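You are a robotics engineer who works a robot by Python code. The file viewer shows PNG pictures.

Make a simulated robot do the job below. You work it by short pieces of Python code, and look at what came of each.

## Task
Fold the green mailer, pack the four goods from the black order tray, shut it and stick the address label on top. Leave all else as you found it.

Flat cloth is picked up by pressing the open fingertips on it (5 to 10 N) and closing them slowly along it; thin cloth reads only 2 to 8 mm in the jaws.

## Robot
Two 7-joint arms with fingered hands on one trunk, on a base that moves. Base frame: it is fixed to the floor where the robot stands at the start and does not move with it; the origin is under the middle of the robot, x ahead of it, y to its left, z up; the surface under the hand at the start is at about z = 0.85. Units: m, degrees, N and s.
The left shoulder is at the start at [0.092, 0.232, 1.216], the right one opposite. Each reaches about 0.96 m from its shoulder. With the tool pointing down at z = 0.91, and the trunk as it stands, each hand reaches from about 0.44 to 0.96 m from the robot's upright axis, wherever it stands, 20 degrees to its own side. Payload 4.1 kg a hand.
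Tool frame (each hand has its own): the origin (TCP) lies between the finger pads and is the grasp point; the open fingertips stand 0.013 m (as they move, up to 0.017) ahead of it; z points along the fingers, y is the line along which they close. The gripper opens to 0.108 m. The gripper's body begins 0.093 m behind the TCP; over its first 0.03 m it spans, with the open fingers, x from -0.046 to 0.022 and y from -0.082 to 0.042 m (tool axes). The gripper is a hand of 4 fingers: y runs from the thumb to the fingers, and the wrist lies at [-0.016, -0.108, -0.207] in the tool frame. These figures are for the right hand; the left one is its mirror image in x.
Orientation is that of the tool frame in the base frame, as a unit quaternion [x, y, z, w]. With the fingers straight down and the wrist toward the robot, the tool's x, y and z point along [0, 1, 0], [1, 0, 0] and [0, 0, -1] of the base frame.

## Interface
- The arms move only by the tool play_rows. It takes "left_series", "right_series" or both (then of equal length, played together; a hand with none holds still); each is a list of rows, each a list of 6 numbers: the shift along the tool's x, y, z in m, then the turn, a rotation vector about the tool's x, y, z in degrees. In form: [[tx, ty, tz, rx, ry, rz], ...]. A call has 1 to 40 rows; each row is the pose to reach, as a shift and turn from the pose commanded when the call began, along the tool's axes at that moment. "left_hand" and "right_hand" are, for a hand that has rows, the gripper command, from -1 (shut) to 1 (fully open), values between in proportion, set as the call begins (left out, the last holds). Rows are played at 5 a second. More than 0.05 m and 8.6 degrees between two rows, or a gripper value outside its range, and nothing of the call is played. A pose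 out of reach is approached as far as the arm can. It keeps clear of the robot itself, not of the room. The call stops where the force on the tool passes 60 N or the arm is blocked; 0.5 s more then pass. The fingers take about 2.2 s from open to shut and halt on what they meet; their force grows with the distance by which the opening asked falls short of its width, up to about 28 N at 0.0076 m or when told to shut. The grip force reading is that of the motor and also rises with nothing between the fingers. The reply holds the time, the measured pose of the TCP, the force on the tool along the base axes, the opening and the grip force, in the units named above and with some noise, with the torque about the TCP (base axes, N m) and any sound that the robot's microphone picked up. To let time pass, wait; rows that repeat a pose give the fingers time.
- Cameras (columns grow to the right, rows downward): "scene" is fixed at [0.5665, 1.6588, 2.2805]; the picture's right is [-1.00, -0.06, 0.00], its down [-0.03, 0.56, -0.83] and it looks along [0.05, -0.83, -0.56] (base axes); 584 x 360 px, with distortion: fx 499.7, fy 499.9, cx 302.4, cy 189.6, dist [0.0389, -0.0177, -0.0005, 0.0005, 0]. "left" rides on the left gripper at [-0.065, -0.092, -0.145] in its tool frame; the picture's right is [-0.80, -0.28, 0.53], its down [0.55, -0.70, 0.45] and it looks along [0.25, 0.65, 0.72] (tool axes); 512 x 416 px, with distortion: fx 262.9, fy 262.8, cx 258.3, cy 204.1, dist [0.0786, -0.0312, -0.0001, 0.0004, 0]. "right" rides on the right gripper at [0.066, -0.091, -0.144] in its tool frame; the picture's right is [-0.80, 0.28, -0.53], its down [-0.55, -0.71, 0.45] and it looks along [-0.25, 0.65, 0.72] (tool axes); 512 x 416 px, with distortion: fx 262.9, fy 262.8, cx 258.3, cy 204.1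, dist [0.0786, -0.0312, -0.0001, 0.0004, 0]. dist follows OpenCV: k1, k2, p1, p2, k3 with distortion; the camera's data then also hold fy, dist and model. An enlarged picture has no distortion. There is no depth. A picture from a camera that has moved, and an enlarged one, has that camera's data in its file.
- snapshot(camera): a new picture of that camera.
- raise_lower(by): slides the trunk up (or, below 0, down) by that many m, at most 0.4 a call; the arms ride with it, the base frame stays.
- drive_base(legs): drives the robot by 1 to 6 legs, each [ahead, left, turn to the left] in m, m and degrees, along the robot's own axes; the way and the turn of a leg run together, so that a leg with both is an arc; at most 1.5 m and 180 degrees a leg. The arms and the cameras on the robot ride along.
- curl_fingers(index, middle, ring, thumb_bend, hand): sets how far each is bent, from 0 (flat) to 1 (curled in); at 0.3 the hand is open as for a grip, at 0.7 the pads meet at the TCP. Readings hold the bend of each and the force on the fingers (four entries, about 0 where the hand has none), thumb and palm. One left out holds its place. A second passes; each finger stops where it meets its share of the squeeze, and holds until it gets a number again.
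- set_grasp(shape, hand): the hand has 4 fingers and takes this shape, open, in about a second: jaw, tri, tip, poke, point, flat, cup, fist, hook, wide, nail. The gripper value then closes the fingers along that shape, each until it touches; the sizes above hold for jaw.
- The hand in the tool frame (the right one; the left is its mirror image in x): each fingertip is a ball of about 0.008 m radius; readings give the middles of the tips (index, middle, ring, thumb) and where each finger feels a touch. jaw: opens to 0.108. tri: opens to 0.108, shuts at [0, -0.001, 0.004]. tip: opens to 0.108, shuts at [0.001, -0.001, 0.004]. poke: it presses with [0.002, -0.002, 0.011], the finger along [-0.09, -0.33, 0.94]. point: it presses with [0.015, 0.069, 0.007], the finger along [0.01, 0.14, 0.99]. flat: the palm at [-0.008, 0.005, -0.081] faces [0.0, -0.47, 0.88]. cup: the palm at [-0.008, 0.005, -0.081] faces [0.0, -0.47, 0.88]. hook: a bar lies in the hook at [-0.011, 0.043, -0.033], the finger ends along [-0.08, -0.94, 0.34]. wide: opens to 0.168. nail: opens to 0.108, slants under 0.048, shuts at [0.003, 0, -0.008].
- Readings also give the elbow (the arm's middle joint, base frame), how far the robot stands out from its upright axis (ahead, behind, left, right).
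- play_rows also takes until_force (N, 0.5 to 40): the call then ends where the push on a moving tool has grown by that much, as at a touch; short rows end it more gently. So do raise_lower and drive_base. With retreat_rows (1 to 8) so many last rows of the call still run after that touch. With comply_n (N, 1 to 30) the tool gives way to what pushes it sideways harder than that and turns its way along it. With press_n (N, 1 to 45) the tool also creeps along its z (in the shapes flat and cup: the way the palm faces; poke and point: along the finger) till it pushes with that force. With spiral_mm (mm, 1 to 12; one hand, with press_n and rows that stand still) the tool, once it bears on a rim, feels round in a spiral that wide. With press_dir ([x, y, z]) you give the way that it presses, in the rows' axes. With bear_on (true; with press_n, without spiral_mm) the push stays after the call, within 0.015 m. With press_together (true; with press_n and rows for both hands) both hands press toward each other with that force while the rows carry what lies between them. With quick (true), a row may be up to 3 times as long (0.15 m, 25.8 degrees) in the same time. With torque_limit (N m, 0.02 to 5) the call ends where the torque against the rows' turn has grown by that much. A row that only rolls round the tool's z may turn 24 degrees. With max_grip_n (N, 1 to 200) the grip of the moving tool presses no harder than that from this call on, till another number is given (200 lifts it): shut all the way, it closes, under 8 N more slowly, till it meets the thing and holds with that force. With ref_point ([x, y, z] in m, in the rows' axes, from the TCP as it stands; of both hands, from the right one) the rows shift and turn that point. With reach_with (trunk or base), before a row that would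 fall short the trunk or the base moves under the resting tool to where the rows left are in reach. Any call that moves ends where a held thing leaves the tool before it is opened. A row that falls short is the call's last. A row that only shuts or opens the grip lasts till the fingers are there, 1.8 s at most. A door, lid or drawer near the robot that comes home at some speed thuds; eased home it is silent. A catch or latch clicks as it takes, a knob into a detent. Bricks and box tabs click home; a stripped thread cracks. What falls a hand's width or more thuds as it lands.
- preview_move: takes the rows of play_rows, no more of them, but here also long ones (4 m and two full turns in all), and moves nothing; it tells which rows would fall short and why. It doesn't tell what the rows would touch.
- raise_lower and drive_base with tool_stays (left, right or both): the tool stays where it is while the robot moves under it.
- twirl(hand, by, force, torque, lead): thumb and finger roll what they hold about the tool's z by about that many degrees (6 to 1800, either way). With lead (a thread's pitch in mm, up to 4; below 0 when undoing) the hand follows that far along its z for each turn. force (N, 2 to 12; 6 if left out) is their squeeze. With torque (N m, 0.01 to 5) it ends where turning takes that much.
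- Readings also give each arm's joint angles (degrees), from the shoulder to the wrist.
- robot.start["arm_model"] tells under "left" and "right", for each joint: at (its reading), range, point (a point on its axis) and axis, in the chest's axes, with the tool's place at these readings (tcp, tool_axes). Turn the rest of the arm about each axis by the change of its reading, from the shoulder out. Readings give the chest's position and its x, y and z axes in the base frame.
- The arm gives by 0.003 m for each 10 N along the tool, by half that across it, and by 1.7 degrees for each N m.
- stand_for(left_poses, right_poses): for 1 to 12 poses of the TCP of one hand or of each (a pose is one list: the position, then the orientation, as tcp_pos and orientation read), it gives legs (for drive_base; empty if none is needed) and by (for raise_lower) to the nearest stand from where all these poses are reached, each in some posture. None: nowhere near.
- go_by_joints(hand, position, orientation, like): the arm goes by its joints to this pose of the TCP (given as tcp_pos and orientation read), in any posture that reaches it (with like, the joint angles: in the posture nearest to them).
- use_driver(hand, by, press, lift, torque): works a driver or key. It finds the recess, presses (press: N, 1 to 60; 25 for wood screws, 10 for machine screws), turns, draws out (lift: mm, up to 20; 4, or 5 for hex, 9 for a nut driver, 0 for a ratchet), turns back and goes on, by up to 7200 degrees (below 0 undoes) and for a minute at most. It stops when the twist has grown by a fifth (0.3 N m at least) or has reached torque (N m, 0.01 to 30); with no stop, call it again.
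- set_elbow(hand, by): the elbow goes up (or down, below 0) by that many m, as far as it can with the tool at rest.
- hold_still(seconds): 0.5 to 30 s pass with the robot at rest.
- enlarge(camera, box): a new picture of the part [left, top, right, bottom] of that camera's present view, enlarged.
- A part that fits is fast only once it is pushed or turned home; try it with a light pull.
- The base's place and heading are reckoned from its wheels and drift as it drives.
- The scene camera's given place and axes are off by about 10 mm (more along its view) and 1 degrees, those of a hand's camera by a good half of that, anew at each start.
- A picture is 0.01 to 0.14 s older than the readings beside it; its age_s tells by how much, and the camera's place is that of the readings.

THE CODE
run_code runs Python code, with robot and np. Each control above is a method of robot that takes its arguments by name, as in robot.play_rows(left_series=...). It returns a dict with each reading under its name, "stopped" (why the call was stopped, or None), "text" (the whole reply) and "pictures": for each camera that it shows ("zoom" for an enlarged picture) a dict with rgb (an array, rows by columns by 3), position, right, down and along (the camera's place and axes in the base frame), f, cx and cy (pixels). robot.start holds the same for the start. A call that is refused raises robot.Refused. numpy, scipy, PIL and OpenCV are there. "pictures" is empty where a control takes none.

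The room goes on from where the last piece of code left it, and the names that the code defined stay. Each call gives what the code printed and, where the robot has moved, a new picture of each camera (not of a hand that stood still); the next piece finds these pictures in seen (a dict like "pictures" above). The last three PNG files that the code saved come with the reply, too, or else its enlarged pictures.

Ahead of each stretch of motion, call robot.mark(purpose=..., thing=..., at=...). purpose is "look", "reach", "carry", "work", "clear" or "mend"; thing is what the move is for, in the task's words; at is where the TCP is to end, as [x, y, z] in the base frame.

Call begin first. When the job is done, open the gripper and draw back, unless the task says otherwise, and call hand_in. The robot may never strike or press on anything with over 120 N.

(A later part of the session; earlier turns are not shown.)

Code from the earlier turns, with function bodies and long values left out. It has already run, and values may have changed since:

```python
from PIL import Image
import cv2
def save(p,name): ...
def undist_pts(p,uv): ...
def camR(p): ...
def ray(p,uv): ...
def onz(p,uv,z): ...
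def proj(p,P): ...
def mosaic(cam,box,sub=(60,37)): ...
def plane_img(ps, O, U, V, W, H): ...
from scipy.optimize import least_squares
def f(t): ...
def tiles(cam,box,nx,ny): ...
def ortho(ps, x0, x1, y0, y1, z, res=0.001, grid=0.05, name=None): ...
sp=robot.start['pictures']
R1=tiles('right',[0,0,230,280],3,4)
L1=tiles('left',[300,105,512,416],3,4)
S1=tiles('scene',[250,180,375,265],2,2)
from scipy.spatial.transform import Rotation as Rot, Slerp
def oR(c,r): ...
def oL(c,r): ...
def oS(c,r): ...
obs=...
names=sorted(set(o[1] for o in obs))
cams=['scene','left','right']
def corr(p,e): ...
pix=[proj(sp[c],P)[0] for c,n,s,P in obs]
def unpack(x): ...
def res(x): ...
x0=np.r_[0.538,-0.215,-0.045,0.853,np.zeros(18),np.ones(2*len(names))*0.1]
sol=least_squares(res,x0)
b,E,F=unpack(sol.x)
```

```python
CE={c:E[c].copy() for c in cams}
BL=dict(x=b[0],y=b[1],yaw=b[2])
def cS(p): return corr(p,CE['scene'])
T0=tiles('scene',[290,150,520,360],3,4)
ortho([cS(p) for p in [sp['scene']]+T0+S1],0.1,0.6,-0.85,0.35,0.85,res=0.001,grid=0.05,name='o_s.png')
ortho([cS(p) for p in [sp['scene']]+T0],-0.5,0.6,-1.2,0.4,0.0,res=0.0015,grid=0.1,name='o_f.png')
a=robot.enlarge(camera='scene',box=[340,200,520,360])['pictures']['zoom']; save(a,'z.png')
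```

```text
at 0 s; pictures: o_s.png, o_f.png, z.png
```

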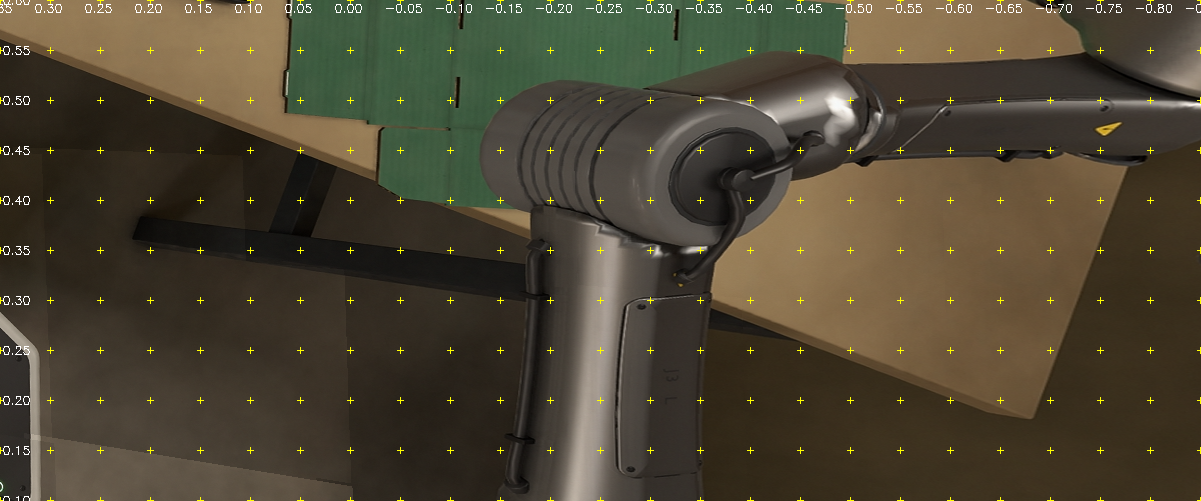

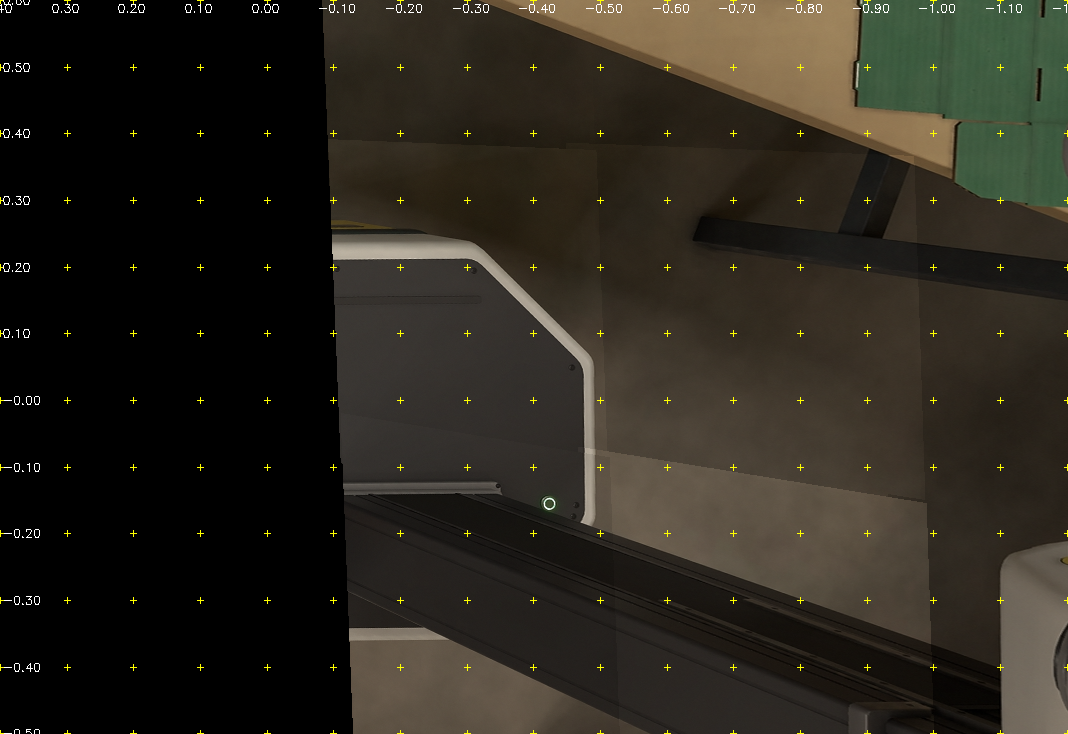

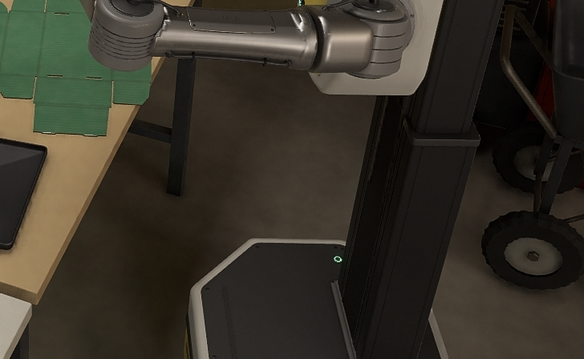

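```python
R0m=np.array([[0,1,0],[1,0,0],[0,0,-1]],float).T
def Rz(a): return Rot.from_euler('z',a,degrees=True).as_matrix()
def Rx(a): return Rot.from_euler('x',a,degrees=True).as_matrix()
def Ry(a): return Rot.from_euler('y',a,degrees=True).as_matrix()
def ori(yaw,tilt=0,roll=0): return Rz(yaw)@R0m@Rx(-tilt)@Ry(roll)
ZT=0.849   # table top, to be refined by touch
BOX=dict(x=0.5416,y=-0.2155,yaw=-2.98)
def Bw(u,v,w): return np.array([BOX['x'],BOX['y'],ZT])+Rz(BOX['yaw'])@np.array([u,v,w])
def wB(P): return (np.asarray(P)-np.array([BOX['x'],BOX['y'],ZT]))@Rz(BOX['yaw'])
def bori(yaw,tilt=0,roll=0): return ori(yaw+BOX['yaw'],tilt,roll)
last=dict(robot.start)
def meas(h,r=None):
    r=r or last
    return np.array(r[h+'_tcp_pos'],float),Rot.from_quat(r[h+'_orientation']).as_matrix()
CMD={h:meas(h) for h in('left','right')}
def rel(h,pose,base=None):
    p0,R0_=base or CMD[h]; p,R=pose
    return list(R0_.T@(p-p0))+list(Rot.from_matrix(R0_.T@R).as_rotvec(degrees=True))
def pv(h,poses):
    r=robot.preview_move(**{h+'_series':[[float(x) for x in rel(h,p)] for p in poses]})
    return r['text']
def at(pt,R,off): return (np.asarray(pt)-R@np.asarray(off),R)
th=[0.0,-0.025,0.0]
for nm,h,ps in [('front scoop t20','right',[at(Bw(-0.165,-0.07,0.008),bori(0,20),th)]),
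   ('front scoop t20 yaw30','right',[at(Bw(-0.165,-0.07,0.008),bori(30,20),th)]),
   ('right scoop','right',[at(Bw(0,-0.29,0.008),bori(90,20),th)]),
   ('left hold','left',[at(Bw(0.03,0.07,0.01),bori(-80,0),[0,0,0])]),
   ('left scoop','left',[at(Bw(0,0.29,0.008),bori(-90,20),th)]),
   ('dust scoop','right',[at(Bw(0.24,-0.18,0.008),bori(90,20),th)])]:
    print(nm,pv(h,ps)); print()
```

```text
front scoop t20 right hand would fall short: row 1 (row 1: joint 2, 4 at its end (1 is at the shoulder); short by 0.066 m and 4.0 degrees; the last pose is in reach with the trunk moved by 0.05 m; with reach_with the robot looks for a place from which the rows are in reach)
right fingertips at the last pose, as now bent (base frame): [[0.455, -0.272, 0.884], [0.455, -0.291, 0.884], [0.453, -0.309, 0.888], [0.339, -0.282, 0.844]]

front scoop t20 yaw30 every row is in reach
right fingertips at the last pose, as now bent (base frame): [[0.442, -0.231, 0.884], [0.451, -0.247, 0.884], [0.458, -0.264, 0.888], [0.347, -0.298, 0.844]]

right scoop every row is in reach
right fingertips at the last pose, as now bent (base frame): [[0.521, -0.422, 0.884], [0.54, -0.422, 0.885], [0.558, -0.424, 0.888], [0.531, -0.538, 0.844]]

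left hold every row is in reach
left fingertips at the last pose, as now bent (base frame): [[0.574, -0.208, 0.856], [0.593, -0.206, 0.857], [0.611, -0.205, 0.861], [0.575, -0.085, 0.858]]

left scoop every row is in reach
left fingertips at the last pose, as now bent (base frame): [[0.544, -0.007, 0.884], [0.563, -0.008, 0.884], [0.581, -0.008, 0.888], [0.566, 0.107, 0.844]]

dust scoop right hand would fall short: row 1 (row 1: joint 4 at its end (1 is at the shoulder); short by 0.055 m and 12.0 degrees; no clear posture reaches the last pose from here; it does with the base 0.1 m ahead and 0.0 to the left and the trunk moved by -0.15; it does with the tool turned by [-22.0, -19.0, -7.0] degrees about the base axes; with reach_with the robot looks for a place from which the rows are in reach)
right fingertips at the last pose, as now bent (base frame): [[0.767, -0.325, 0.884], [0.786, -0.325, 0.885], [0.804, -0.327, 0.889], [0.777, -0.441, 0.845]]
at 0 s; pictures: scene
```

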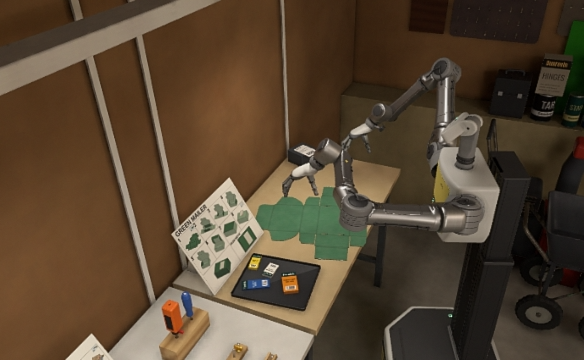

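```python
AM=robot.start['arm_model']
def fk(h,q,chest=None):
    m=AM[h]; T=np.eye(4); pts=[]
    for i in range(7):
        a=np.array(m['axis'][i]); a/=np.linalg.norm(a); p=np.array(m['point'][i])
        pts.append(T[:3,:3]@p+T[:3,3])
        R=Rot.from_rotvec(a*np.radians(q[i]-m['at'][i])).as_matrix()
        Ti=np.eye(4); Ti[:3,:3]=R; Ti[:3,3]=p-R@p; T=T@Ti
    tcp=T[:3,:3]@np.array(m['tcp'])+T[:3,3]; Rt=T[:3,:3]@np.array(m['tool_axes']).T
    c=np.array(last['chest position']) if chest is None else chest; C=np.array(last['chest axes']).T
    return C@tcp+c,C@Rt,[C@p+c for p in pts]
for h in('left','right'):
    p,R,pts=fk(h,last[h+'_joint angles']); print(p-meas(h)[0],Rot.from_matrix(R.T@meas(h)[1]).as_rotvec(degrees=True),pts[3],last[h+'_elbow'])
def ik(h,pose,q0,chest=None,wreg=0.0004):
    lo,hi=np.array(AM[h]['range']).T
    q0=np.clip(q0,lo+1e-3,hi-1e-3)
    def f(q):
        p,R,_=fk(h,q,chest)
        return np.r_[(p-pose[0])*10,Rot.from_matrix(R.T@pose[1]).as_rotvec()*2,(q-q0)*wreg]
    s=least_squares(f,q0,bounds=(lo,hi)); return s.x,np.linalg.norm(s.fun[:3])/10,np.degrees(np.linalg.norm(s.fun[3:6])/2)
def upd(r):
    global last
    if 'left_tcp_pos' in r: last=r
    return r
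def show(hs=('left','right')):
    for h in hs:
        p,R=meas(h); print(h,'B',wB(p),'err',(p-CMD[h][0])*1000,'F',last[h+'_force'],'M',last[h+'_moment'],'w',last[h+'_grip_width'],'ff',last[h+'_finger forces'])
robot.mark(purpose='reach',thing='green mailer',at=[float(x) for x in Bw(-0.15,-0.06,0.03)])
r=upd(robot.set_grasp(shape='nail',hand='right'))
r=upd(robot.set_grasp(shape='nail',hand='left'))
print(r['text'])
```

```text
[-0.0029  0.0019  0.0038] [0.3571 0.1585 0.0369] [0.4679 0.2867 1.2703] [0.4669, 0.29, 1.2702]
[-0.0031  0.0013  0.0032] [ 0.1517  0.0618 -0.0988] [ 0.042  -0.5196  1.4555] [0.039, -0.5184, 1.4536]
time: 1.8
left_tcp_pos: [0.6716, -0.0577, 1.1159]
left_orientation: [0.707, 0.707, -0.001, -0.002]
left_force: [0.4, -0.2, -0.6]
left_moment: [0.0, -0.02, 0.0]
left_grip_width: 0.1015
left_finger_force: 0.1
left_shape: nail
left_bend: [0.3, 0.92, 0.92, 0.31]
left_finger forces: [0.0, 0.1, 0.0, 0.1, 0.0, 0.0]
left_fingertips: [[-0.0014, 0.0608, 0.0024], [0.0102, -0.0032, -0.0493], [0.027, -0.008, -0.0552], [0.0066, -0.0608, 0.0015]]
left_joint angles: [93.9, 31.8, -70.5, 101.0, 61.4, -90.7, 87.6]
left_elbow: [0.4682, 0.2871, 1.2712]
right_tcp_pos: [0.4208, -0.527, 1.0407]
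right_orientation: [0.707, 0.707, 0.0, -0.001]
right_force: [0.7, -0.3, 0.8]
right_moment: [-0.01, 0.03, -0.03]
right_grip_width: 0.0999
right_finger_force: 0.2
right_shape: nail
right_bend: [0.31, 0.93, 0.95, 0.31]
right_finger forces: [0.0, 0.0, 0.0, 0.1, 0.0, 0.0]
right_fingertips: [[-0.0006, 0.0605, 0.0035], [-0.0102, -0.0038, -0.0512], [-0.0274, -0.007, -0.0599], [-0.0074, -0.0613, 0.0018]]
right_joint angles: [16.7, 137.3, -60.0, 124.3, -10.4, 7.0, 126.2]
right_elbow: [0.0422, -0.5191, 1.4562]
trunk travel left (down, up): [-0.7, 0.24]
robot x, y, heading: [-0.0019, -0.0008, -0.2]
stands out: [0.743, 0.289, 0.338, 0.638]
chest position: [0.0038, -0.0029, 1.1937]
chest axes: [[1.0, 0.0, -0.0033], [0.0, 1.0, 0.002], [0.0033, -0.002, 1.0]]
at 2 s; pictures: scene, right, left
```

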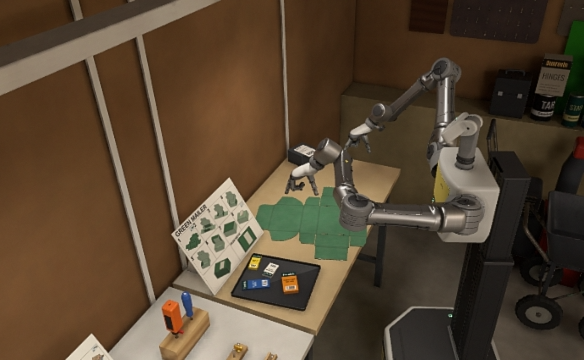

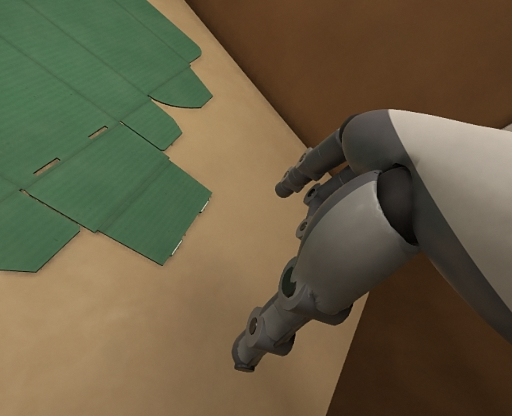

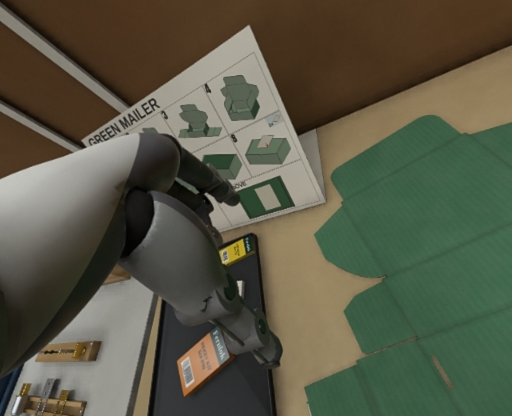

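```python
def densify(start,wps,n=200):
    P=[start]+list(wps); out=[start]
    for a,b_ in zip(P[:-1],P[1:]):
        rv=Rot.from_matrix(a[1].T@b_[1]).as_rotvec()
        m=max(2,int(max(np.linalg.norm(b_[0]-a[0])/0.001,np.degrees(np.linalg.norm(rv))/0.25)))
        for t in np.linspace(0,1,m+1)[1:]:
            out.append((a[0]+(b_[0]-a[0])*t,a[1]@Rot.from_rotvec(rv*t).as_matrix()))
    return out
def plen(D,dp,da):
    s=[0]
    for a,b_ in zip(D[:-1],D[1:]):
        ang=np.degrees(np.arccos(np.clip((np.trace(a[1].T@b_[1])-1)/2,-1,1)))
        s.append(s[-1]+max(np.linalg.norm(b_[0]-a[0])/dp,ang/da,1e-9))
    return np.array(s)
def prof(n,ease):
    if n<=2 or not ease: return np.arange(1,n+1)/n
    v=np.ones(n); v[0]=0.5; v[-1]=0.4
    if n>5: v[1]=0.85; v[-2]=0.75
    return np.cumsum(v)/v.sum()
def plan(paths,dp=0.035,da=7,ease=True,n=None):
    Ds={h:densify(CMD[h],w) for h,w in paths.items()}; Ss={h:plen(D,dp,da) for h,D in Ds.items()}
    L=max(s[-1] for s in Ss.values())
    n=n or max(1,int(np.ceil(L+(1.5 if ease and L>1 else 0))))
    out={}
    for h in Ds:
        out[h]=[Ds[h][min(len(Ds[h])-1,int(np.searchsorted(Ss[h],f*Ss[h][-1]-1e-9)))] for f in prof(n,ease)]
        out[h][-1]=Ds[h][-1]
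    return out
def resync(h,r=None,comp=True):
    r=r or last; p,R=meas(h,r); CMD[h]=(p,R)
def play(seq,grip={},hold=0,quiet=False,**kw):
    args={}
    for h,ps in seq.items():
        args[h+'_series']=[[float(x) for x in rel(h,p)] for p in list(ps)+[ps[-1]]*hold]
    for h,g in grip.items(): args[h+'_hand']=float(g)
    r=upd(robot.play_rows(**args,**kw))
    for h,ps in seq.items():
        if r['stopped'] or 'press_n' in kw or 'comply_n' in kw: resync(h)
        else: CMD[h]=ps[-1]
    if not quiet:
        print('t',r['time'],'stopped:',r['stopped']); show(seq.keys())
        ex=[l for l in r['text'].split('\n') if not any(l.startswith(k) for k in('left_','right_','time','trunk','robot x','stands','chest'))]
        if ex: print(ex)
    return r
def move(paths,grip={},dp=0.035,da=7,ease=True,n=None,hold=0,**kw):
    seq=plan(paths,dp,da,ease,n); N=len(next(iter(seq.values())))
    r=None
    for i in range(0,N,40-hold):
        part={h:ps[i:i+40-hold] for h,ps in seq.items()}
        r=play(part,grip if i==0 else {},hold=hold if i+40-hold>=N else 0,**kw)
        if r['stopped']: break
    return r
def pvs(seq):
    N=len(next(iter(seq.values())))
    idx=list(range(N)) if N<=40 else list(np.linspace(0,N-1,40).astype(int))
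    r=robot.preview_move(**{h+'_series':[[float(x) for x in rel(h,ps[i])] for i in idx] for h,ps in seq.items()})
    return [l for l in r['text'].split('\n') if 'fingertips' not in l]
def G(w): return 2*w/0.108-1
def tips(h,r=None):
    r=r or last; p,R=meas(h,r); return np.array(r[h+'_fingertips'])@R.T+p
def mark(p,thing,at_): robot.mark(purpose=p,thing=thing,at=[float(x) for x in at_])
Lh=(Bw(0.035,0.07,0.05),bori(-80,0))
Rh=at(Bw(-0.168,-0.08,0.05),bori(20,15),[0,-0.022,-0.004])
paths={'left':[Lh],'right':[Rh]}
print(pvs(plan(paths)))
print(pv('right',[Rh,at(Bw(-0.168,-0.08,0.008),bori(20,15),[0,-0.022,-0.004]),at(Bw(-0.168,-0.08,0.008),bori(20,25),[0,-0.022,-0.004])]))
```

```text
['every row is in reach']
right hand would fall short: row 2, 3 (row 2: joint 1, 2 at its end (1 is at the shoulder); short by 0.035 m and 0.0 degrees; another posture of the arm reaches the last pose; with reach_with the robot looks for a place from which the rows are in reach)
right fingertips at the last pose, as now bent (base frame): [[0.444, -0.263, 0.887], [0.369, -0.297, 0.908], [0.368, -0.315, 0.915], [0.34, -0.302, 0.836]]
at 4 s; pictures: scene, left
```

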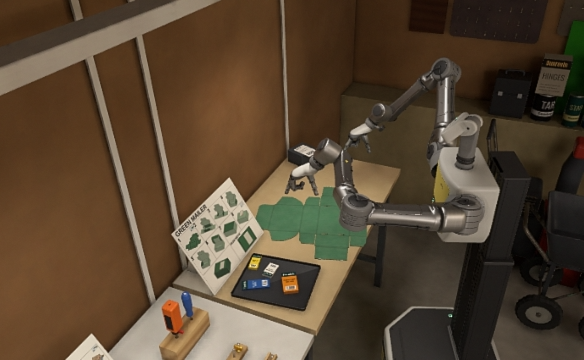

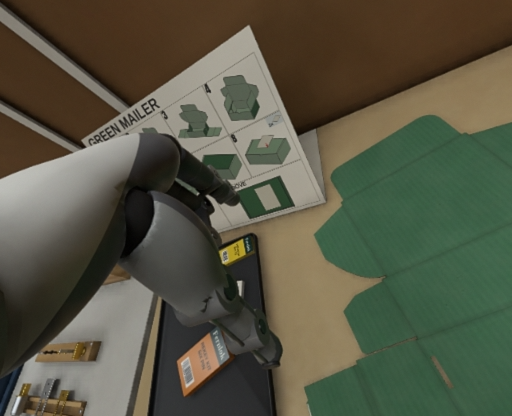

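```python
rng=np.random.default_rng(0)
def postures(h,pose,N=40,chest=None):
    lo,hi=np.array(AM[h]['range']).T; out=[]
    for i in range(N):
        q,e,a=ik(h,pose,lo+(hi-lo)*rng.random(7),chest,wreg=1e-5)
        if e<0.001 and a<0.5:
            out.append((fk(h,q,chest)[2][3],q,np.min(np.minimum(q-lo,hi-q))))
    return sorted(out,key=lambda t:t[0][2])
for e,q,m in postures('right',at(Bw(-0.168,-0.08,0.008),bori(20,20),[0,-0.022,-0.004]),30): print(e,q.round(0),round(m))
print()
for e,q,m in postures('right',CMD['right'],30): print(e,q.round(0),round(m))
```

```text
[-0.0308 -0.2743  0.8242] [ -19.    3.   30.  139. -130.   78.  146.] 5
[ 0.0801 -0.1143  0.8311] [  -1.  -23.   56.  141. -136.  101.  119.] 0
[ 0.0801 -0.1143  0.8311] [  -1.  -23.   56.  141. -136.  101.  119.] 0
[-0.064  -0.4128  0.8767] [ -24.   27.   18.  139. -131.   62.  167.] 5
[-0.0642 -0.4198  0.8807] [ -24.   28.   17.  139. -131.   61.  168.] 4
[-0.0641 -0.4402  0.8933] [ -24.   31.   15.  139. -132.   58.  172.] 0
[-0.051  -0.5123  0.9499] [ -25.   46.    9.  140. -137.   50. -172.] 0
[-0.0282 -0.5572  0.9995] [ -24.   57.    4.  141. -144.   46. -158.] 3
[-0.0135 -0.5752  1.025 ] [ -23.   62.    1.  142. -147.   44. -150.] 2
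[ 0.0047 -0.5914  1.0528] [ -21.   68.   -2.  143. -152.   43. -141.] 1
[ 0.0212 -0.6021  1.0756] [ -19.   72.   -6.  144. -156.   43. -134.] 0
[ 0.0317 -0.6072  1.088 ] [-15.  77. -40. 144. -24. -43.  80.] 0
[ 0.0317 -0.6072  1.088 ] [-15.  77. -40. 144. -24. -43.  80.] 0
[ 0.0317 -0.6072  1.088 ] [-15.  77. -40. 144. -24. -43.  80.] 0
[ 0.0317 -0.6072  1.088 ] [-15.  77. -40. 144. -24. -43.  80.] 0
[ 0.0317 -0.6072  1.0881] [-15.  77. -40. 144. -24. -43.  80.] 0
[ 0.0596 -0.6162  1.1182] [ -9.  82. -49. 143. -30. -44.  90.] 1
[ 0.197  -0.6046  1.2259] [  59.   90. -128.  141.  -50.  -56.  125.] 3
[ 0.2389 -0.5874  1.2477] [  75.   85. -147.  140.  -53.  -61.  132.] 0

[ 0.1333 -0.5344  0.9553] [   7.   48.   39.  135.   63. -115.   15.] 0
[ 0.1409 -0.5387  0.9627] [   9.   48.   50.  115. -121.  115.  172.] 0
[ 0.0626 -0.5796  1.0151] [ -6.  59.  37. 135.  69. -98.  22.] 9
[-0.008  -0.617   1.2034] [ -40.   85.   47.  111.  -92.   62. -172.] 0
[ 0.4746 -0.2407  1.2441] [ 95.  15. 110. 137. 116. 110.  51.] 5
[-0.0272 -0.595   1.2574] [ 116.  132. -123.  137.   74.  -52.   32.] 7
[-0.025  -0.5906  1.2933] [ 101.  130. -112.  137.   74.  -45.   34.] 7
[ 0.4634 -0.2417  1.3133] [105.  19. 116. 137. 113.  99.  46.] 7
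[-0.0196 -0.5833  1.3276] [ 84. 129. -99. 138.  75. -39.  36.] 6
[ 0.4521 -0.2592  1.3479] [ 109.   22.  112.  115.  -72.  -92. -115.] 23
[-0.0134 -0.5759  1.3526] [ 70. 129. -89. 138.  75. -34.  38.] 6
[ 0.4374 -0.2539  1.3849] [116.  24. 123. 137. 110.  86.  42.] 7
[ 0.015  -0.5608  1.3959] [ 42. 129. -70. 116. -60.  23. 172.] 0
[ 0.015  -0.5608  1.3959] [ 42. 129. -70. 116. -60.  23. 172.] 0
[ 0.0171 -0.5583  1.4006] [ 40. 129. -68. 116. -58.  22. 171.] 1
[ 0.0186 -0.5565  1.4039] [ 38. 130. -67. 116. -57.  21. 169.] 3
[ 0.0076 -0.5523  1.4066] [ 41. 131. -67. 137.  74. -22.  43.] 7
[ 0.0272 -0.532   1.4392] [ 26. 135. -58. 136.  69. -13.  50.] 8
[ 0.0502 -0.5149  1.4614] [ 14. 138. -58. 128.  12.   3. 104.] 9
[ 0.1432 -0.4591  1.5333] [169.  69. 147. 132. 136.   9.  -4.] 0
[ 0.2463 -0.381   1.5437] [151.  53. 141. 136. 110.  35.  25.] 6
[ 0.2202 -0.4001  1.5464] [155.  56. 142. 135. 112.  29.  22.] 5
at 4 s; pictures: none, as the robot has not moved
```

```python
TH=[0,-0.022,-0.004]
Rh=(Bw(0.035,-0.07,0.05),bori(80,0))
for yaw in (-10,-20,-30):
    Lh=at(Bw(-0.168,0.06,0.05),bori(yaw,15),TH)
    paths={'left':[Lh,at(Bw(-0.168,0.06,0.008),bori(yaw,15),TH),at(Bw(-0.168,0.06,0.008),bori(yaw,25),TH),at(Bw(-0.08,0.06,0.07),bori(yaw,15),TH),at(Bw(-0.03,0.06,0.05),bori(yaw,15),TH)],'right':[Rh,(Bw(0.035,-0.07,0.01),bori(80,0))]}
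    print(yaw,pvs(plan(paths)))
for e,q,m in postures('left',at(Bw(-0.168,0.06,0.008),bori(-20,20),TH),30): print(e,q.round(0),round(m))
print()
for e,q,m in postures('right',Rh,30): print(e,q.round(0),round(m))
```

```text
-10 ['every row is in reach']
-20 ['every row is in reach']
-30 ['every row is in reach']
[0.1001 0.1541 0.8205] [  3.  -8. -68. 117. -38. -81.  36.] 15
[0.0751 0.1385 0.8232] [ -1. -11. -66. 116. -40. -78.  32.] 12
[0.0554 0.125  0.8274] [ -5. -13. -65. 116. -41. -75.  28.] 10
[0.1899 0.2044 0.8296] [  16.   -0.  -54.  129.  159.   90. -149.] 5
[0.1899 0.1983 0.8302] [ 17.  -1. -75. 118. -31. -90.  52.] 22
[0.033  0.1082 0.8345] [ -9. -16. -64. 116. -42. -72.  24.] 7
[0.0048 0.0844 0.8479] [-15. -19. -62. 115. -43. -68.  18.] 4
[-0.0017  0.0784  0.8518] [-16. -20. -62. 115. -44. -67.  17.] 3
[0.259  0.2253 0.8568] [  27.    4.  -59.  128.  164.   95. -137.] 0
[-0.0207  0.0595  0.8656] [-21. -23. -61. 115. -44. -64.  12.] 0
[0.2954 0.2277 0.8782] [ 35.   6. -85. 121. -22. -98.  71.] 17
[0.3509 0.2314 0.9226] [  45.    9.  -92.  122.  -15. -101.   84.] 14
[0.3879 0.2269 0.9634] [  54.   10.  -97.  123.   -9. -103.   94.] 12
[0.4152 0.2176 1.0028] [  61.   10. -102.  124.   -4. -103.  103.] 12
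[0.4364 0.204  1.0437] [  68.   10. -106.  125.    0. -103.  111.] 12
[0.4579 0.1673 1.1171] [  79.    8.  -90.  122. -164.  101.  -75.] 0
[0.4579 0.1673 1.1171] [  79.    8.  -90.  122. -164.  101.  -75.] 0
[0.4524 0.0999 1.2162] [  97.    3. -101.  119. -153.   94.  -55.] 11
[ 0.3621 -0.0211  1.3265] [ 124.  -11. -114.  116. -140.   78.  -25.] 12
[ 0.3002 -0.0681  1.3472] [ 136.  -19. -118.  115. -137.   69.  -13.] 4
[ 0.2627 -0.0879  1.3579] [ 145.  -23. -137.  128.   25.  -65. -163.] 0

[ 0.2851 -0.3851  0.9062] [  28.   25.    8.  110.   67. -115.  -42.] 0
[ 0.2851 -0.3851  0.9062] [  28.   25.    8.  110.   67. -115.  -42.] 0
[ 0.2936 -0.3857  0.9126] [  30.   24.   18.   89. -123.  115.  113.] 0
[ 0.2703 -0.4464  0.935 ] [  27.   36.   -1.  110.   76. -103.  -38.] 12
[ 0.2598 -0.5154  0.9991] [ 28.  51. -15. 111.  86. -86. -36.] 29
[ 0.2593 -0.5411  1.0405] [ 31.  58. -23. 111.  91. -77. -35.] 33
[ 0.2699 -0.5354  1.0418] [ 33.  58. -25.  87. -84.  77. 122.] 38
[ 0.2671 -0.5681  1.1264] [ 42.  70. -43. 111. 100. -61. -37.] 33
[ 0.4432 -0.0903  1.1553] [  89.  -11.  108.   90.  -56. -115. -136.] 0
[ 0.4393 -0.0805  1.1569] [ 91. -12. 119. 111. 114. 115.  20.] 0
[ 0.2896 -0.5638  1.1924] [ 60.  75. -78.  91. -53.  49. 110.] 53
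[ 0.4534 -0.1146  1.2692] [106.  -0. 142. 111. 101.  95.  14.] 5
[ 0.3051 -0.5478  1.2719] [ 82.  78. -97. 110. 123. -36. -50.] 34
[ 0.3055 -0.5473  1.2729] [ 82.  77. -97. 110. 124. -36. -50.] 34
[ 0.4539 -0.1327  1.2974] [110.   4. 147. 111.  98.  88.  13.] 0
[ 0.4574 -0.1509  1.3019] [ 109.    7.  147.   87.  -86.  -86. -145.] 0
[ 0.3412 -0.4972  1.3403] [ 104.   69. -147.  102.    9.   28.   62.] 0
at 6 s; pictures: scene
```

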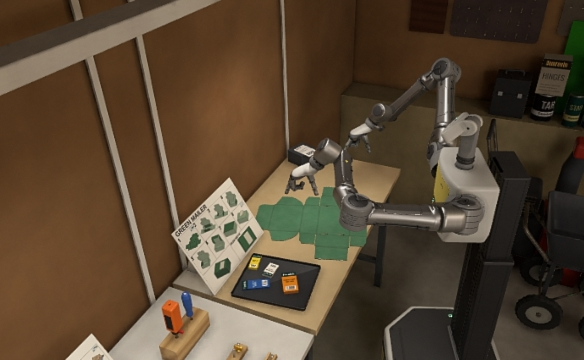

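```python
Lh=at(Bw(-0.168,0.06,0.04),bori(-15,15),TH)
Rh=(Bw(0.035,-0.07,0.04),bori(80,0))
mark('reach','green mailer',Lh[0])
r=move({'left':[Lh],'right':[Rh]},grip={'left':G(0.028),'right':G(0.05)})
print(r['text'])
```

```text
t 10.2 stopped: None
left B [-0.1463  0.0563  0.0424] err [0.2563 2.0265 0.5697] F [-0.1, 0.2, 0.2] M [-0.02, 0.03, 0.0] w 0.0289 ff [0.0, 0.0, 0.0, 0.1, 0.0, 0.0]
right B [ 0.0338 -0.0704  0.0405] err [-1.2136 -0.3751  0.5   ] F [0.1, 0.5, -0.2] M [0.02, -0.01, -0.02] w 0.0505 ff [0.1, 0.1, 0.0, 0.1, 0.0, 0.0]
["left joints allow a turn about the tool's z of: [170.0, -40.0]", "right joints allow a turn about the tool's z of: [40.0, -310.0]"]
time: 10.2
left_tcp_pos: [0.3984, -0.1517, 0.8914]
left_orientation: [0.803, 0.582, 0.077, 0.107]
left_force: [-0.1, 0.2, 0.2]
left_moment: [-0.02, 0.03, 0.0]
left_grip_width: 0.0289
left_finger_force: 0.0
left_shape: nail
left_bend: [0.69, 0.93, 0.95, 0.3]
left_finger forces: [0.0, 0.0, 0.0, 0.1, 0.0, 0.0]
left_fingertips: [[-0.0018, 0.0221, -0.008], [0.01, -0.0039, -0.0509], [0.0264, -0.0083, -0.0589], [-0.0002, -0.0224, -0.0093]]
left_joint angles: [77.2, 9.3, -103.2, 129.6, 15.4, -107.0, 120.3]
left_elbow: [0.4522, 0.1838, 1.1002]
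right_tcp_pos: [0.5717, -0.2876, 0.8895]
right_orientation: [0.112, 0.994, 0.002, -0.002]
right_force: [0.1, 0.5, -0.2]
right_moment: [0.02, -0.01, -0.02]
right_grip_width: 0.0505
right_finger_force: 0.2
right_shape: nail
right_bend: [0.57, 0.93, 0.95, 0.3]
right_finger forces: [0.1, 0.1, 0.0, 0.1, 0.0, 0.0]
right_fingertips: [[0.0002, 0.0327, -0.0066], [-0.0102, -0.0038, -0.0512], [-0.0268, -0.0087, -0.0597], [-0.0027, -0.0334, -0.008]]
right_joint angles: [37.3, 64.3, -38.6, 88.1, -75.9, 67.2, 119.9]
right_elbow: [0.2673, -0.5538, 1.0884]
left joints allow a turn about the tool's z of: [170.0, -40.0]
right joints allow a turn about the tool's z of: [40.0, -310.0]
trunk travel left (down, up): [-0.7, 0.24]
robot x, y, heading: [-0.0019, -0.0008, -0.2]
stands out: [0.633, 0.289, 0.308, 0.633]
chest position: [0.0054, -0.0025, 1.1956]
chest axes: [[1.0, 0.0001, -0.0037], [0.0, 1.0, 0.002], [0.0037, -0.002, 1.0]]
at 10 s; pictures: scene, right, left
```

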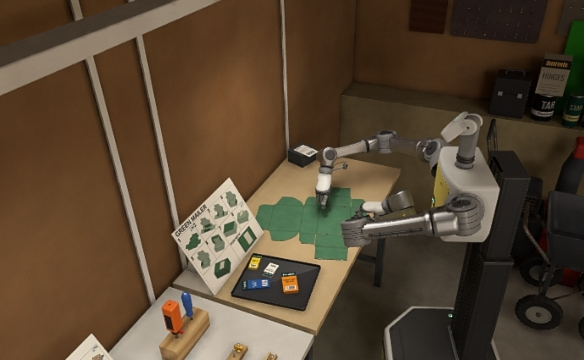

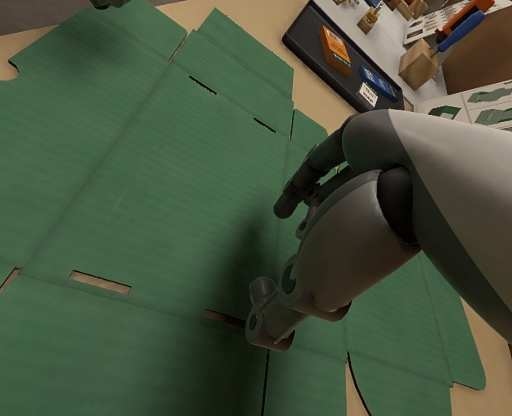

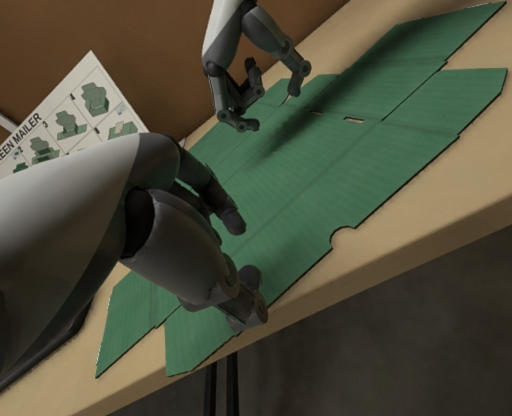

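```python
a=robot.enlarge(camera='left',box=[180,10,330,140])['pictures']['zoom']
b_=robot.enlarge(camera='left',box=[195,200,355,340])['pictures']['zoom']
c=robot.enlarge(camera='scene',box=[335,185,420,235])['pictures']['zoom']
print(proj(corr(a,CE['left']),tips('right')), proj(a,tips('right')))
print(proj(corr(b_,CE['left']),tips('left')), proj(b_,tips('left')))
print(proj(corr(c,CE['scene']),tips('left')))
```

```text
[[269.8429 361.4281]
 [272.0884 192.8692]
 [259.9854 159.643 ]
 [405.0695 243.2197]] [[272.3229 352.1739]
 [274.3033 180.0465]
 [261.8682 146.5666]
 [409.6376 231.2451]]
[[156.6297  86.7221]
 [  8.7967 137.9318]
 [-86.4602 188.4212]
 [198.5888 253.6507]] [[159.2399  81.9195]
 [  6.5448 134.1351]
 [-92.1681 186.5796]
 [203.1706 253.4875]]
[[185.2198 236.0953]
 [237.3622 215.3186]
 [240.9862 223.592 ]
 [247.8526 263.6815]]
at 10 s; pictures: 099_zoom.png, 100_zoom.png, 101_zoom.png
```

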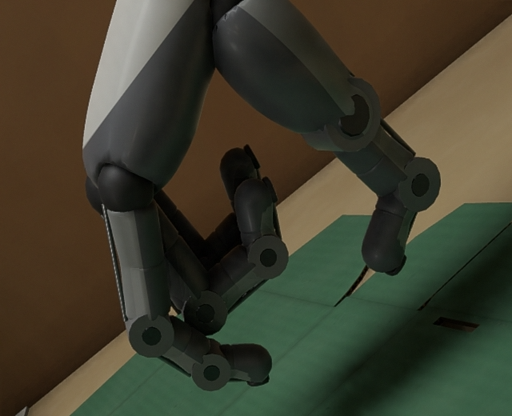

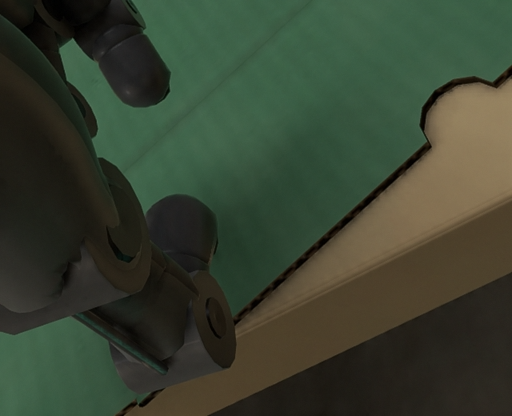

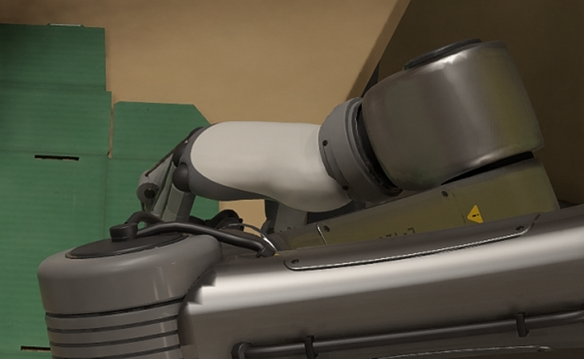

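```python
def handview(ps,h,x=0.004,name='hv.png',y0=-0.16,y1=0.10,z0=-0.2,z1=0.03,res=0.00025):
    p,R=meas(h)
    W=int((y1-y0)/res)+1; H=int((z1-z0)/res)+1
    im=plane_img(ps,p+R@np.array([x,y1,z0]),R@np.array([0,y0-y1,0]),R@np.array([0,0,z1-z0]),W,H).copy()
    im=np.clip(255*(im/255.)**0.6,0,255).astype(np.uint8)
    for y in np.arange(np.ceil(y0*50)/50,y1+1e-6,0.02):
        for z in np.arange(np.ceil(z0*50)/50,z1+1e-6,0.02):
            cv2.drawMarker(im,(int((y1-y)/res),int((z-z0)/res)),(255,255,0),cv2.MARKER_CROSS,7,1)
            cv2.putText(im,'%.2f'%z,(2,int((z-z0)/res)+4),cv2.FONT_HERSHEY_SIMPLEX,0.4,(255,255,255),1)
        cv2.putText(im,'%.2f'%y,(int((y1-y)/res)-16,12),cv2.FONT_HERSHEY_SIMPLEX,0.4,(255,255,255),1)
    for t in last[h+'_fingertips']:
        cv2.circle(im,(int((y1-t[1])/res),int((t[2]-z0)/res)),int(0.008/res),(255,0,0),1)
    Image.fromarray(im).save(name)
a1=robot.enlarge(camera='left',box=[195,70,280,140])['pictures']['zoom']
a2=robot.enlarge(camera='left',box=[255,40,335,105])['pictures']['zoom']
a0=robot.enlarge(camera='left',box=[180,0,330,140])['pictures']['zoom']
handview([corr(p,CE['left']) for p in(a0,a1,a2)],'right',x=0.002,y0=-0.09,y1=0.09,z0=-0.13,z1=0.02,res=0.00018)
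c=robot.enlarge(camera='scene',box=[300,125,400,215])['pictures']['zoom']; save(c,'z.png')
```

```text
at 10 s; pictures: hv.png, z.png
```

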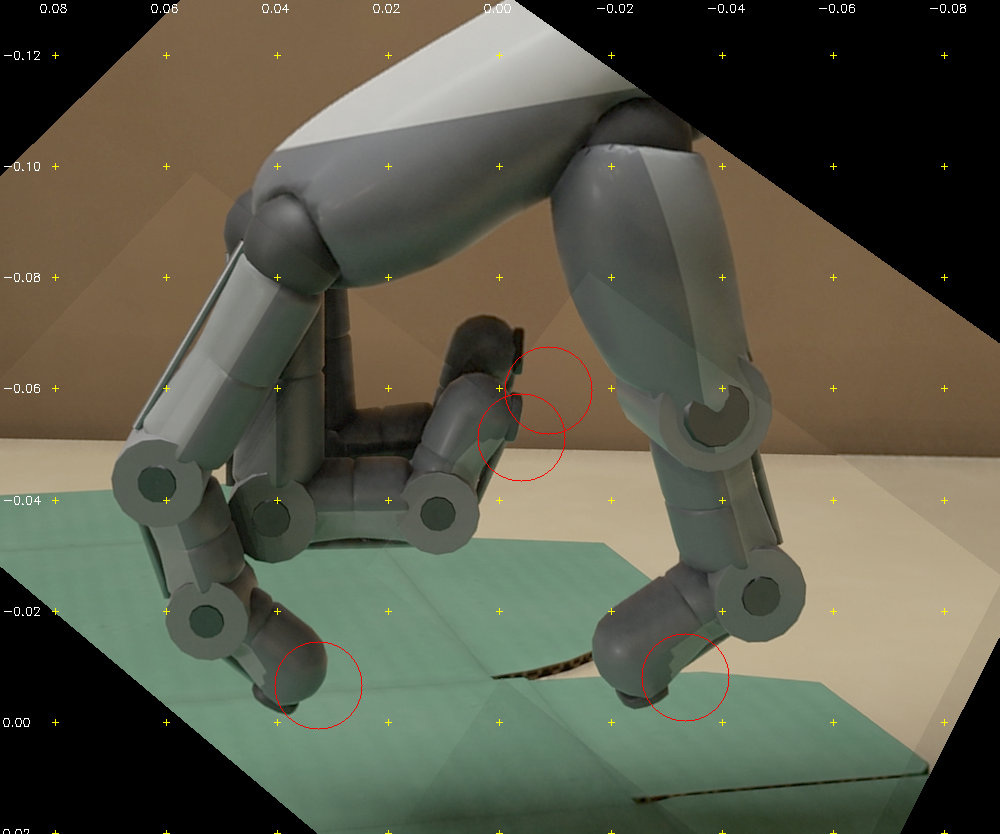

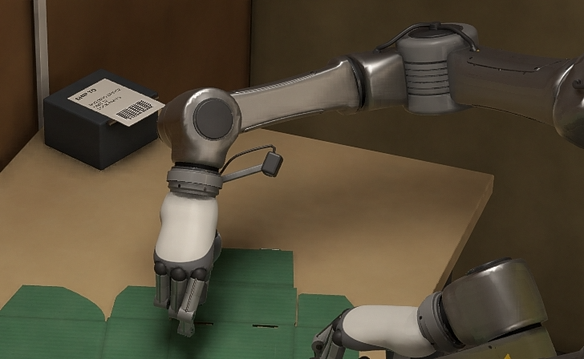

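```python
a1=robot.enlarge(camera='left',box=[235,112,268,138])['pictures']['zoom']
a2=robot.enlarge(camera='left',box=[278,76,311,102])['pictures']['zoom']
a3=robot.enlarge(camera='left',box=[310,215,370,263])['pictures']['zoom']
g=lambda p:np.clip(255*(np.asarray(p['rgb'])/255.)**0.55,0,255).astype(np.uint8)
Image.fromarray(np.hstack([g(a1),g(a2),g(a3)])).save('z.png'); print(a1['f'],a3['f'])
Lz=tiles('left',[90,0,512,390],4,4)
ortho([corr(p,CE['left']) for p in [seen['left']]+Lz],0.34,0.50,-0.42,0.0,ZT+0.003,res=0.0003,grid=0.02,name='o_l.png');
```

```text
4098.0 2286.5
at 10 s; pictures: z.png, o_l.png
```

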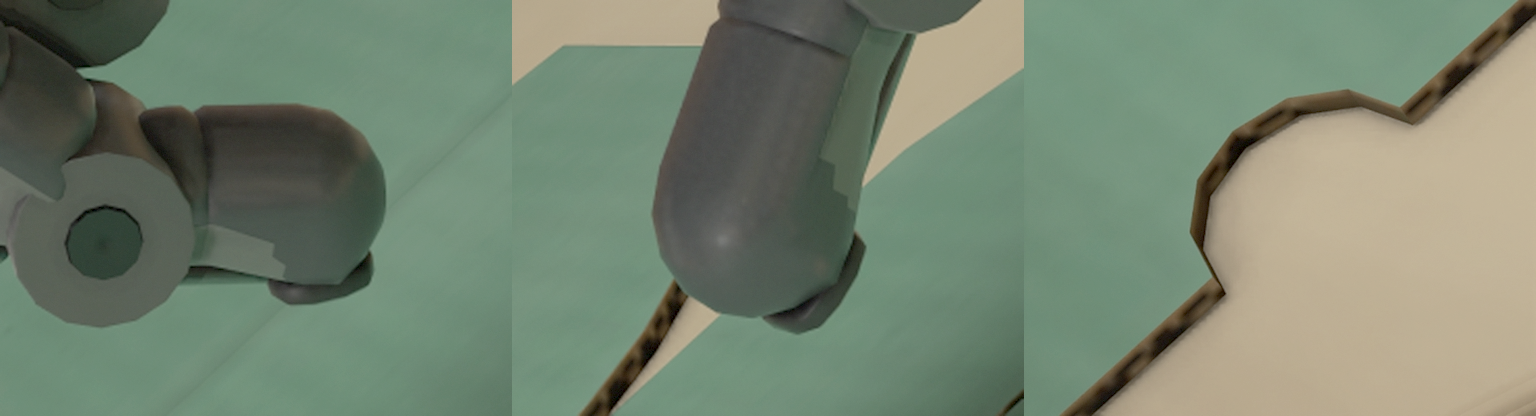

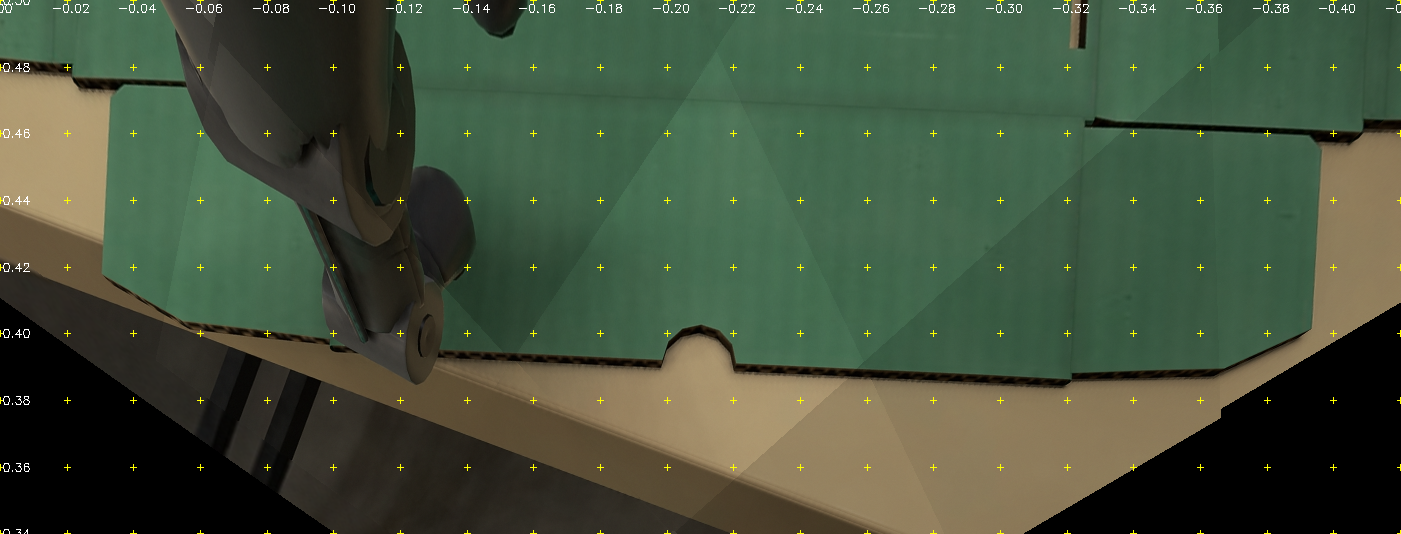

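```python
def tdir(h,d):
    v=CMD[h][1].T@np.asarray(d,float); return [float(x) for x in v/np.linalg.norm(v)]
def Bd(u,v,w): return Rz(BOX['yaw'])@np.array([u,v,w],float)
THL=np.array([-0.0002,-0.0224,-0.0093])
RL=bori(-15,15)
Rh=(Bw(0.035,-0.07,0.011),bori(80,1))
Lh=at(Bw(-0.1625,0.035,0.016),RL,THL)
mark('reach','green mailer',Lh[0])
move({'left':[Lh],'right':[Rh]},dp=0.012)
mark('work','green mailer floor',Bw(0.035,-0.07,0.004))
r=play({'right':[CMD['right']]*6},press_n=12,bear_on=True)
print(wB(tips('right')))
mark('reach','green mailer front wall',Lh[0]-[0,0,0.006])
r=play({'left':[CMD['left']]*6},press_n=3,press_dir=tdir('left',[0,0,-1]))
print(wB(tips('left'))); show()
print(r['text'])
```

```text
t 12.3 stopped: None
left B [-0.1386  0.031   0.0135] err [0.7294 2.0311 0.6856] F [1.2, 0.1, 0.8] M [-0.02, -0.03, -0.02] w 0.0289 ff [0.0, 0.0, 0.0, 0.0, 0.0, 0.0]
right B [ 0.0344 -0.0687  0.0126] err [-0.5136  1.3249  1.6   ] F [0.4, -0.4, 1.4] M [0.0, 0.0, 0.01] w 0.0505 ff [0.1, 0.0, 0.1, 0.0, 0.0, 0.0]
["left joints allow a turn about the tool's z of: [170.0, -40.0]", "right joints allow a turn about the tool's z of: [40.0, -310.0]"]
t 14.0 stopped: None
right B [ 0.0355 -0.0687  0.0057] err [0. 0. 0.] F [-1.2, -1.7, 13.1] M [-0.24, 0.12, 0.06] w 0.05 ff [3.1, 0.0, 0.1, 0.0, 10.7, 0.0]
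["right joints allow a turn about the tool's z of: [40.0, -310.0]"]
[[ 0.0408 -0.0373  0.0136]
 [ 0.045  -0.0748  0.0568]
 [ 0.0605 -0.0826  0.0652]
 [ 0.0325 -0.1022  0.0133]]
t 15.4 stopped: None
left B [-0.1383  0.0286  0.0098] err [0. 0. 0.] F [0.8, -0.1, 2.3] M [0.01, 0.07, -0.01] w 0.0289 ff [0.0, 0.1, 0.0, 0.1, 2.3, 0.1]
["left joints allow a turn about the tool's z of: [170.0, -40.0]"]
[[-0.1202  0.0218  0.0233]
 [-0.1522  0.0426  0.0579]
 [-0.154   0.0601  0.0645]
 [-0.1615  0.0346  0.0129]]
left B [-0.1383  0.0286  0.0098] err [0. 0. 0.] F [0.8, -0.1, 2.3] M [0.01, 0.07, -0.01] w 0.0289 ff [0.0, 0.1, 0.0, 0.1, 2.3, 0.1]
right B [ 0.0355 -0.0688  0.0058] err [ 0.  -0.1  0.1] F [-1.3, -1.5, 10.3] M [-0.27, 0.08, -0.02] w 0.0502 ff [0.9, 0.0, 0.0, 0.0, 9.9, 0.1]
time: 15.4
left_tcp_pos: [0.405, -0.1798, 0.8588]
left_orientation: [0.803, 0.582, 0.078, 0.107]
left_force: [0.8, -0.1, 2.3]
left_mean force: [-0.15, 0.06, 0.59]
left_moment: [0.01, 0.07, -0.01]
left_grip_width: 0.0289
left_finger_force: 0.1
left_shape: nail
left_bend: [0.69, 0.93, 0.95, 0.3]
left_finger forces: [0.0, 0.1, 0.0, 0.1, 2.3, 0.1]
left_fingertips: [[-0.0018, 0.0221, -0.008], [0.01, -0.0039, -0.0509], [0.0264, -0.0083, -0.0589], [-0.0002, -0.0224, -0.0093]]
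left_touch: [-, -, -, [0.0003, -0.0233, -0.0013]]
left_joint angles: [76.3, 5.9, -105.0, 122.1, 14.5, -102.7, 120.5]
left_elbow: [0.4451, 0.1637, 1.0859]
right_tcp_pos: [0.5735, -0.2861, 0.8548]
right_orientation: [0.112, 0.994, 0.004, 0.0]
right_force: [-1.3, -1.5, 10.3]
right_mean force: [-1.35, -1.99, 11.92]
right_still pressing with: 12
right_moment: [-0.27, 0.08, -0.02]
right_grip_width: 0.0502
right_finger_force: 0.0
right_shape: nail
right_bend: [0.57, 0.93, 0.95, 0.31]
right_finger forces: [0.9, 0.0, 0.0, 0.0, 9.9, 0.1]
right_fingertips: [[0.0012, 0.0328, -0.0065], [-0.0102, -0.0038, -0.0512], [-0.0268, -0.0087, -0.0597], [-0.0027, -0.0334, -0.008]]
right_touch: [[0.0032, 0.0315, 0.0019], -, -, [0.003, -0.0316, 0.0024]]
right_joint angles: [35.5, 62.5, -39.5, 86.1, -76.7, 65.1, 117.3]
right_elbow: [0.2692, -0.5494, 1.0654]
left joints allow a turn about the tool's z of: [170.0, -40.0]
trunk travel left (down, up): [-0.7, 0.24]
robot x, y, heading: [-0.0019, -0.0008, -0.2]
stands out: [0.63, 0.289, 0.311, 0.628]
chest position: [0.002, -0.0025, 1.1926]
chest axes: [[1.0, 0.0, -0.0024], [0.0, 1.0, 0.0017], [0.0024, -0.0017, 1.0]]
at 15 s; pictures: scene, right, left
```

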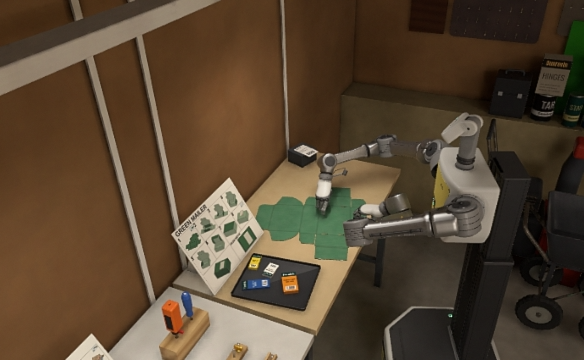

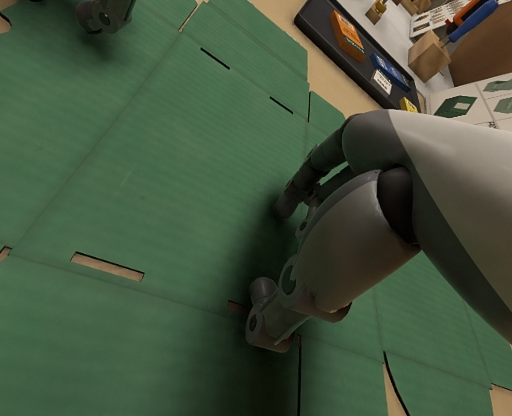

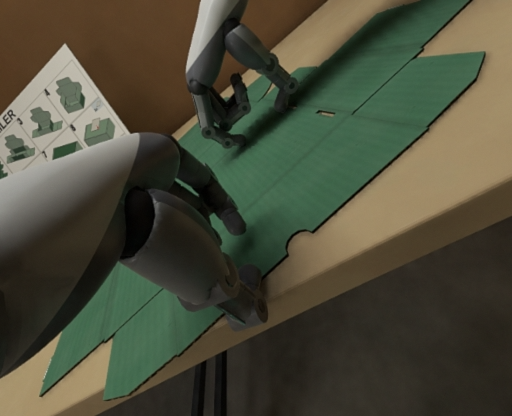

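```python
a=robot.enlarge(camera='left',box=[215,225,325,335])['pictures']['zoom']
a2=robot.enlarge(camera='right',box=[0,0,150,80])['pictures']['zoom']
Image.fromarray(np.hstack([g(a),g(a2)])).save('z.png')
Lz=tiles('left',[200,130,420,350],3,3)
im=ortho([corr(p,CE['left']) for p in [seen['left']]+Lz],0.36,0.44,-0.25,-0.12,ZT+0.003,res=0.00015,grid=0.01,name='o_l.png');
print(tips('left'))
```

```text
[[ 0.4227 -0.1875  0.8723]
 [ 0.3918 -0.165   0.9069]
 [ 0.3909 -0.1474  0.9135]
 [ 0.3821 -0.1725  0.8619]]
at 15 s; pictures: z.png, o_l.png
```

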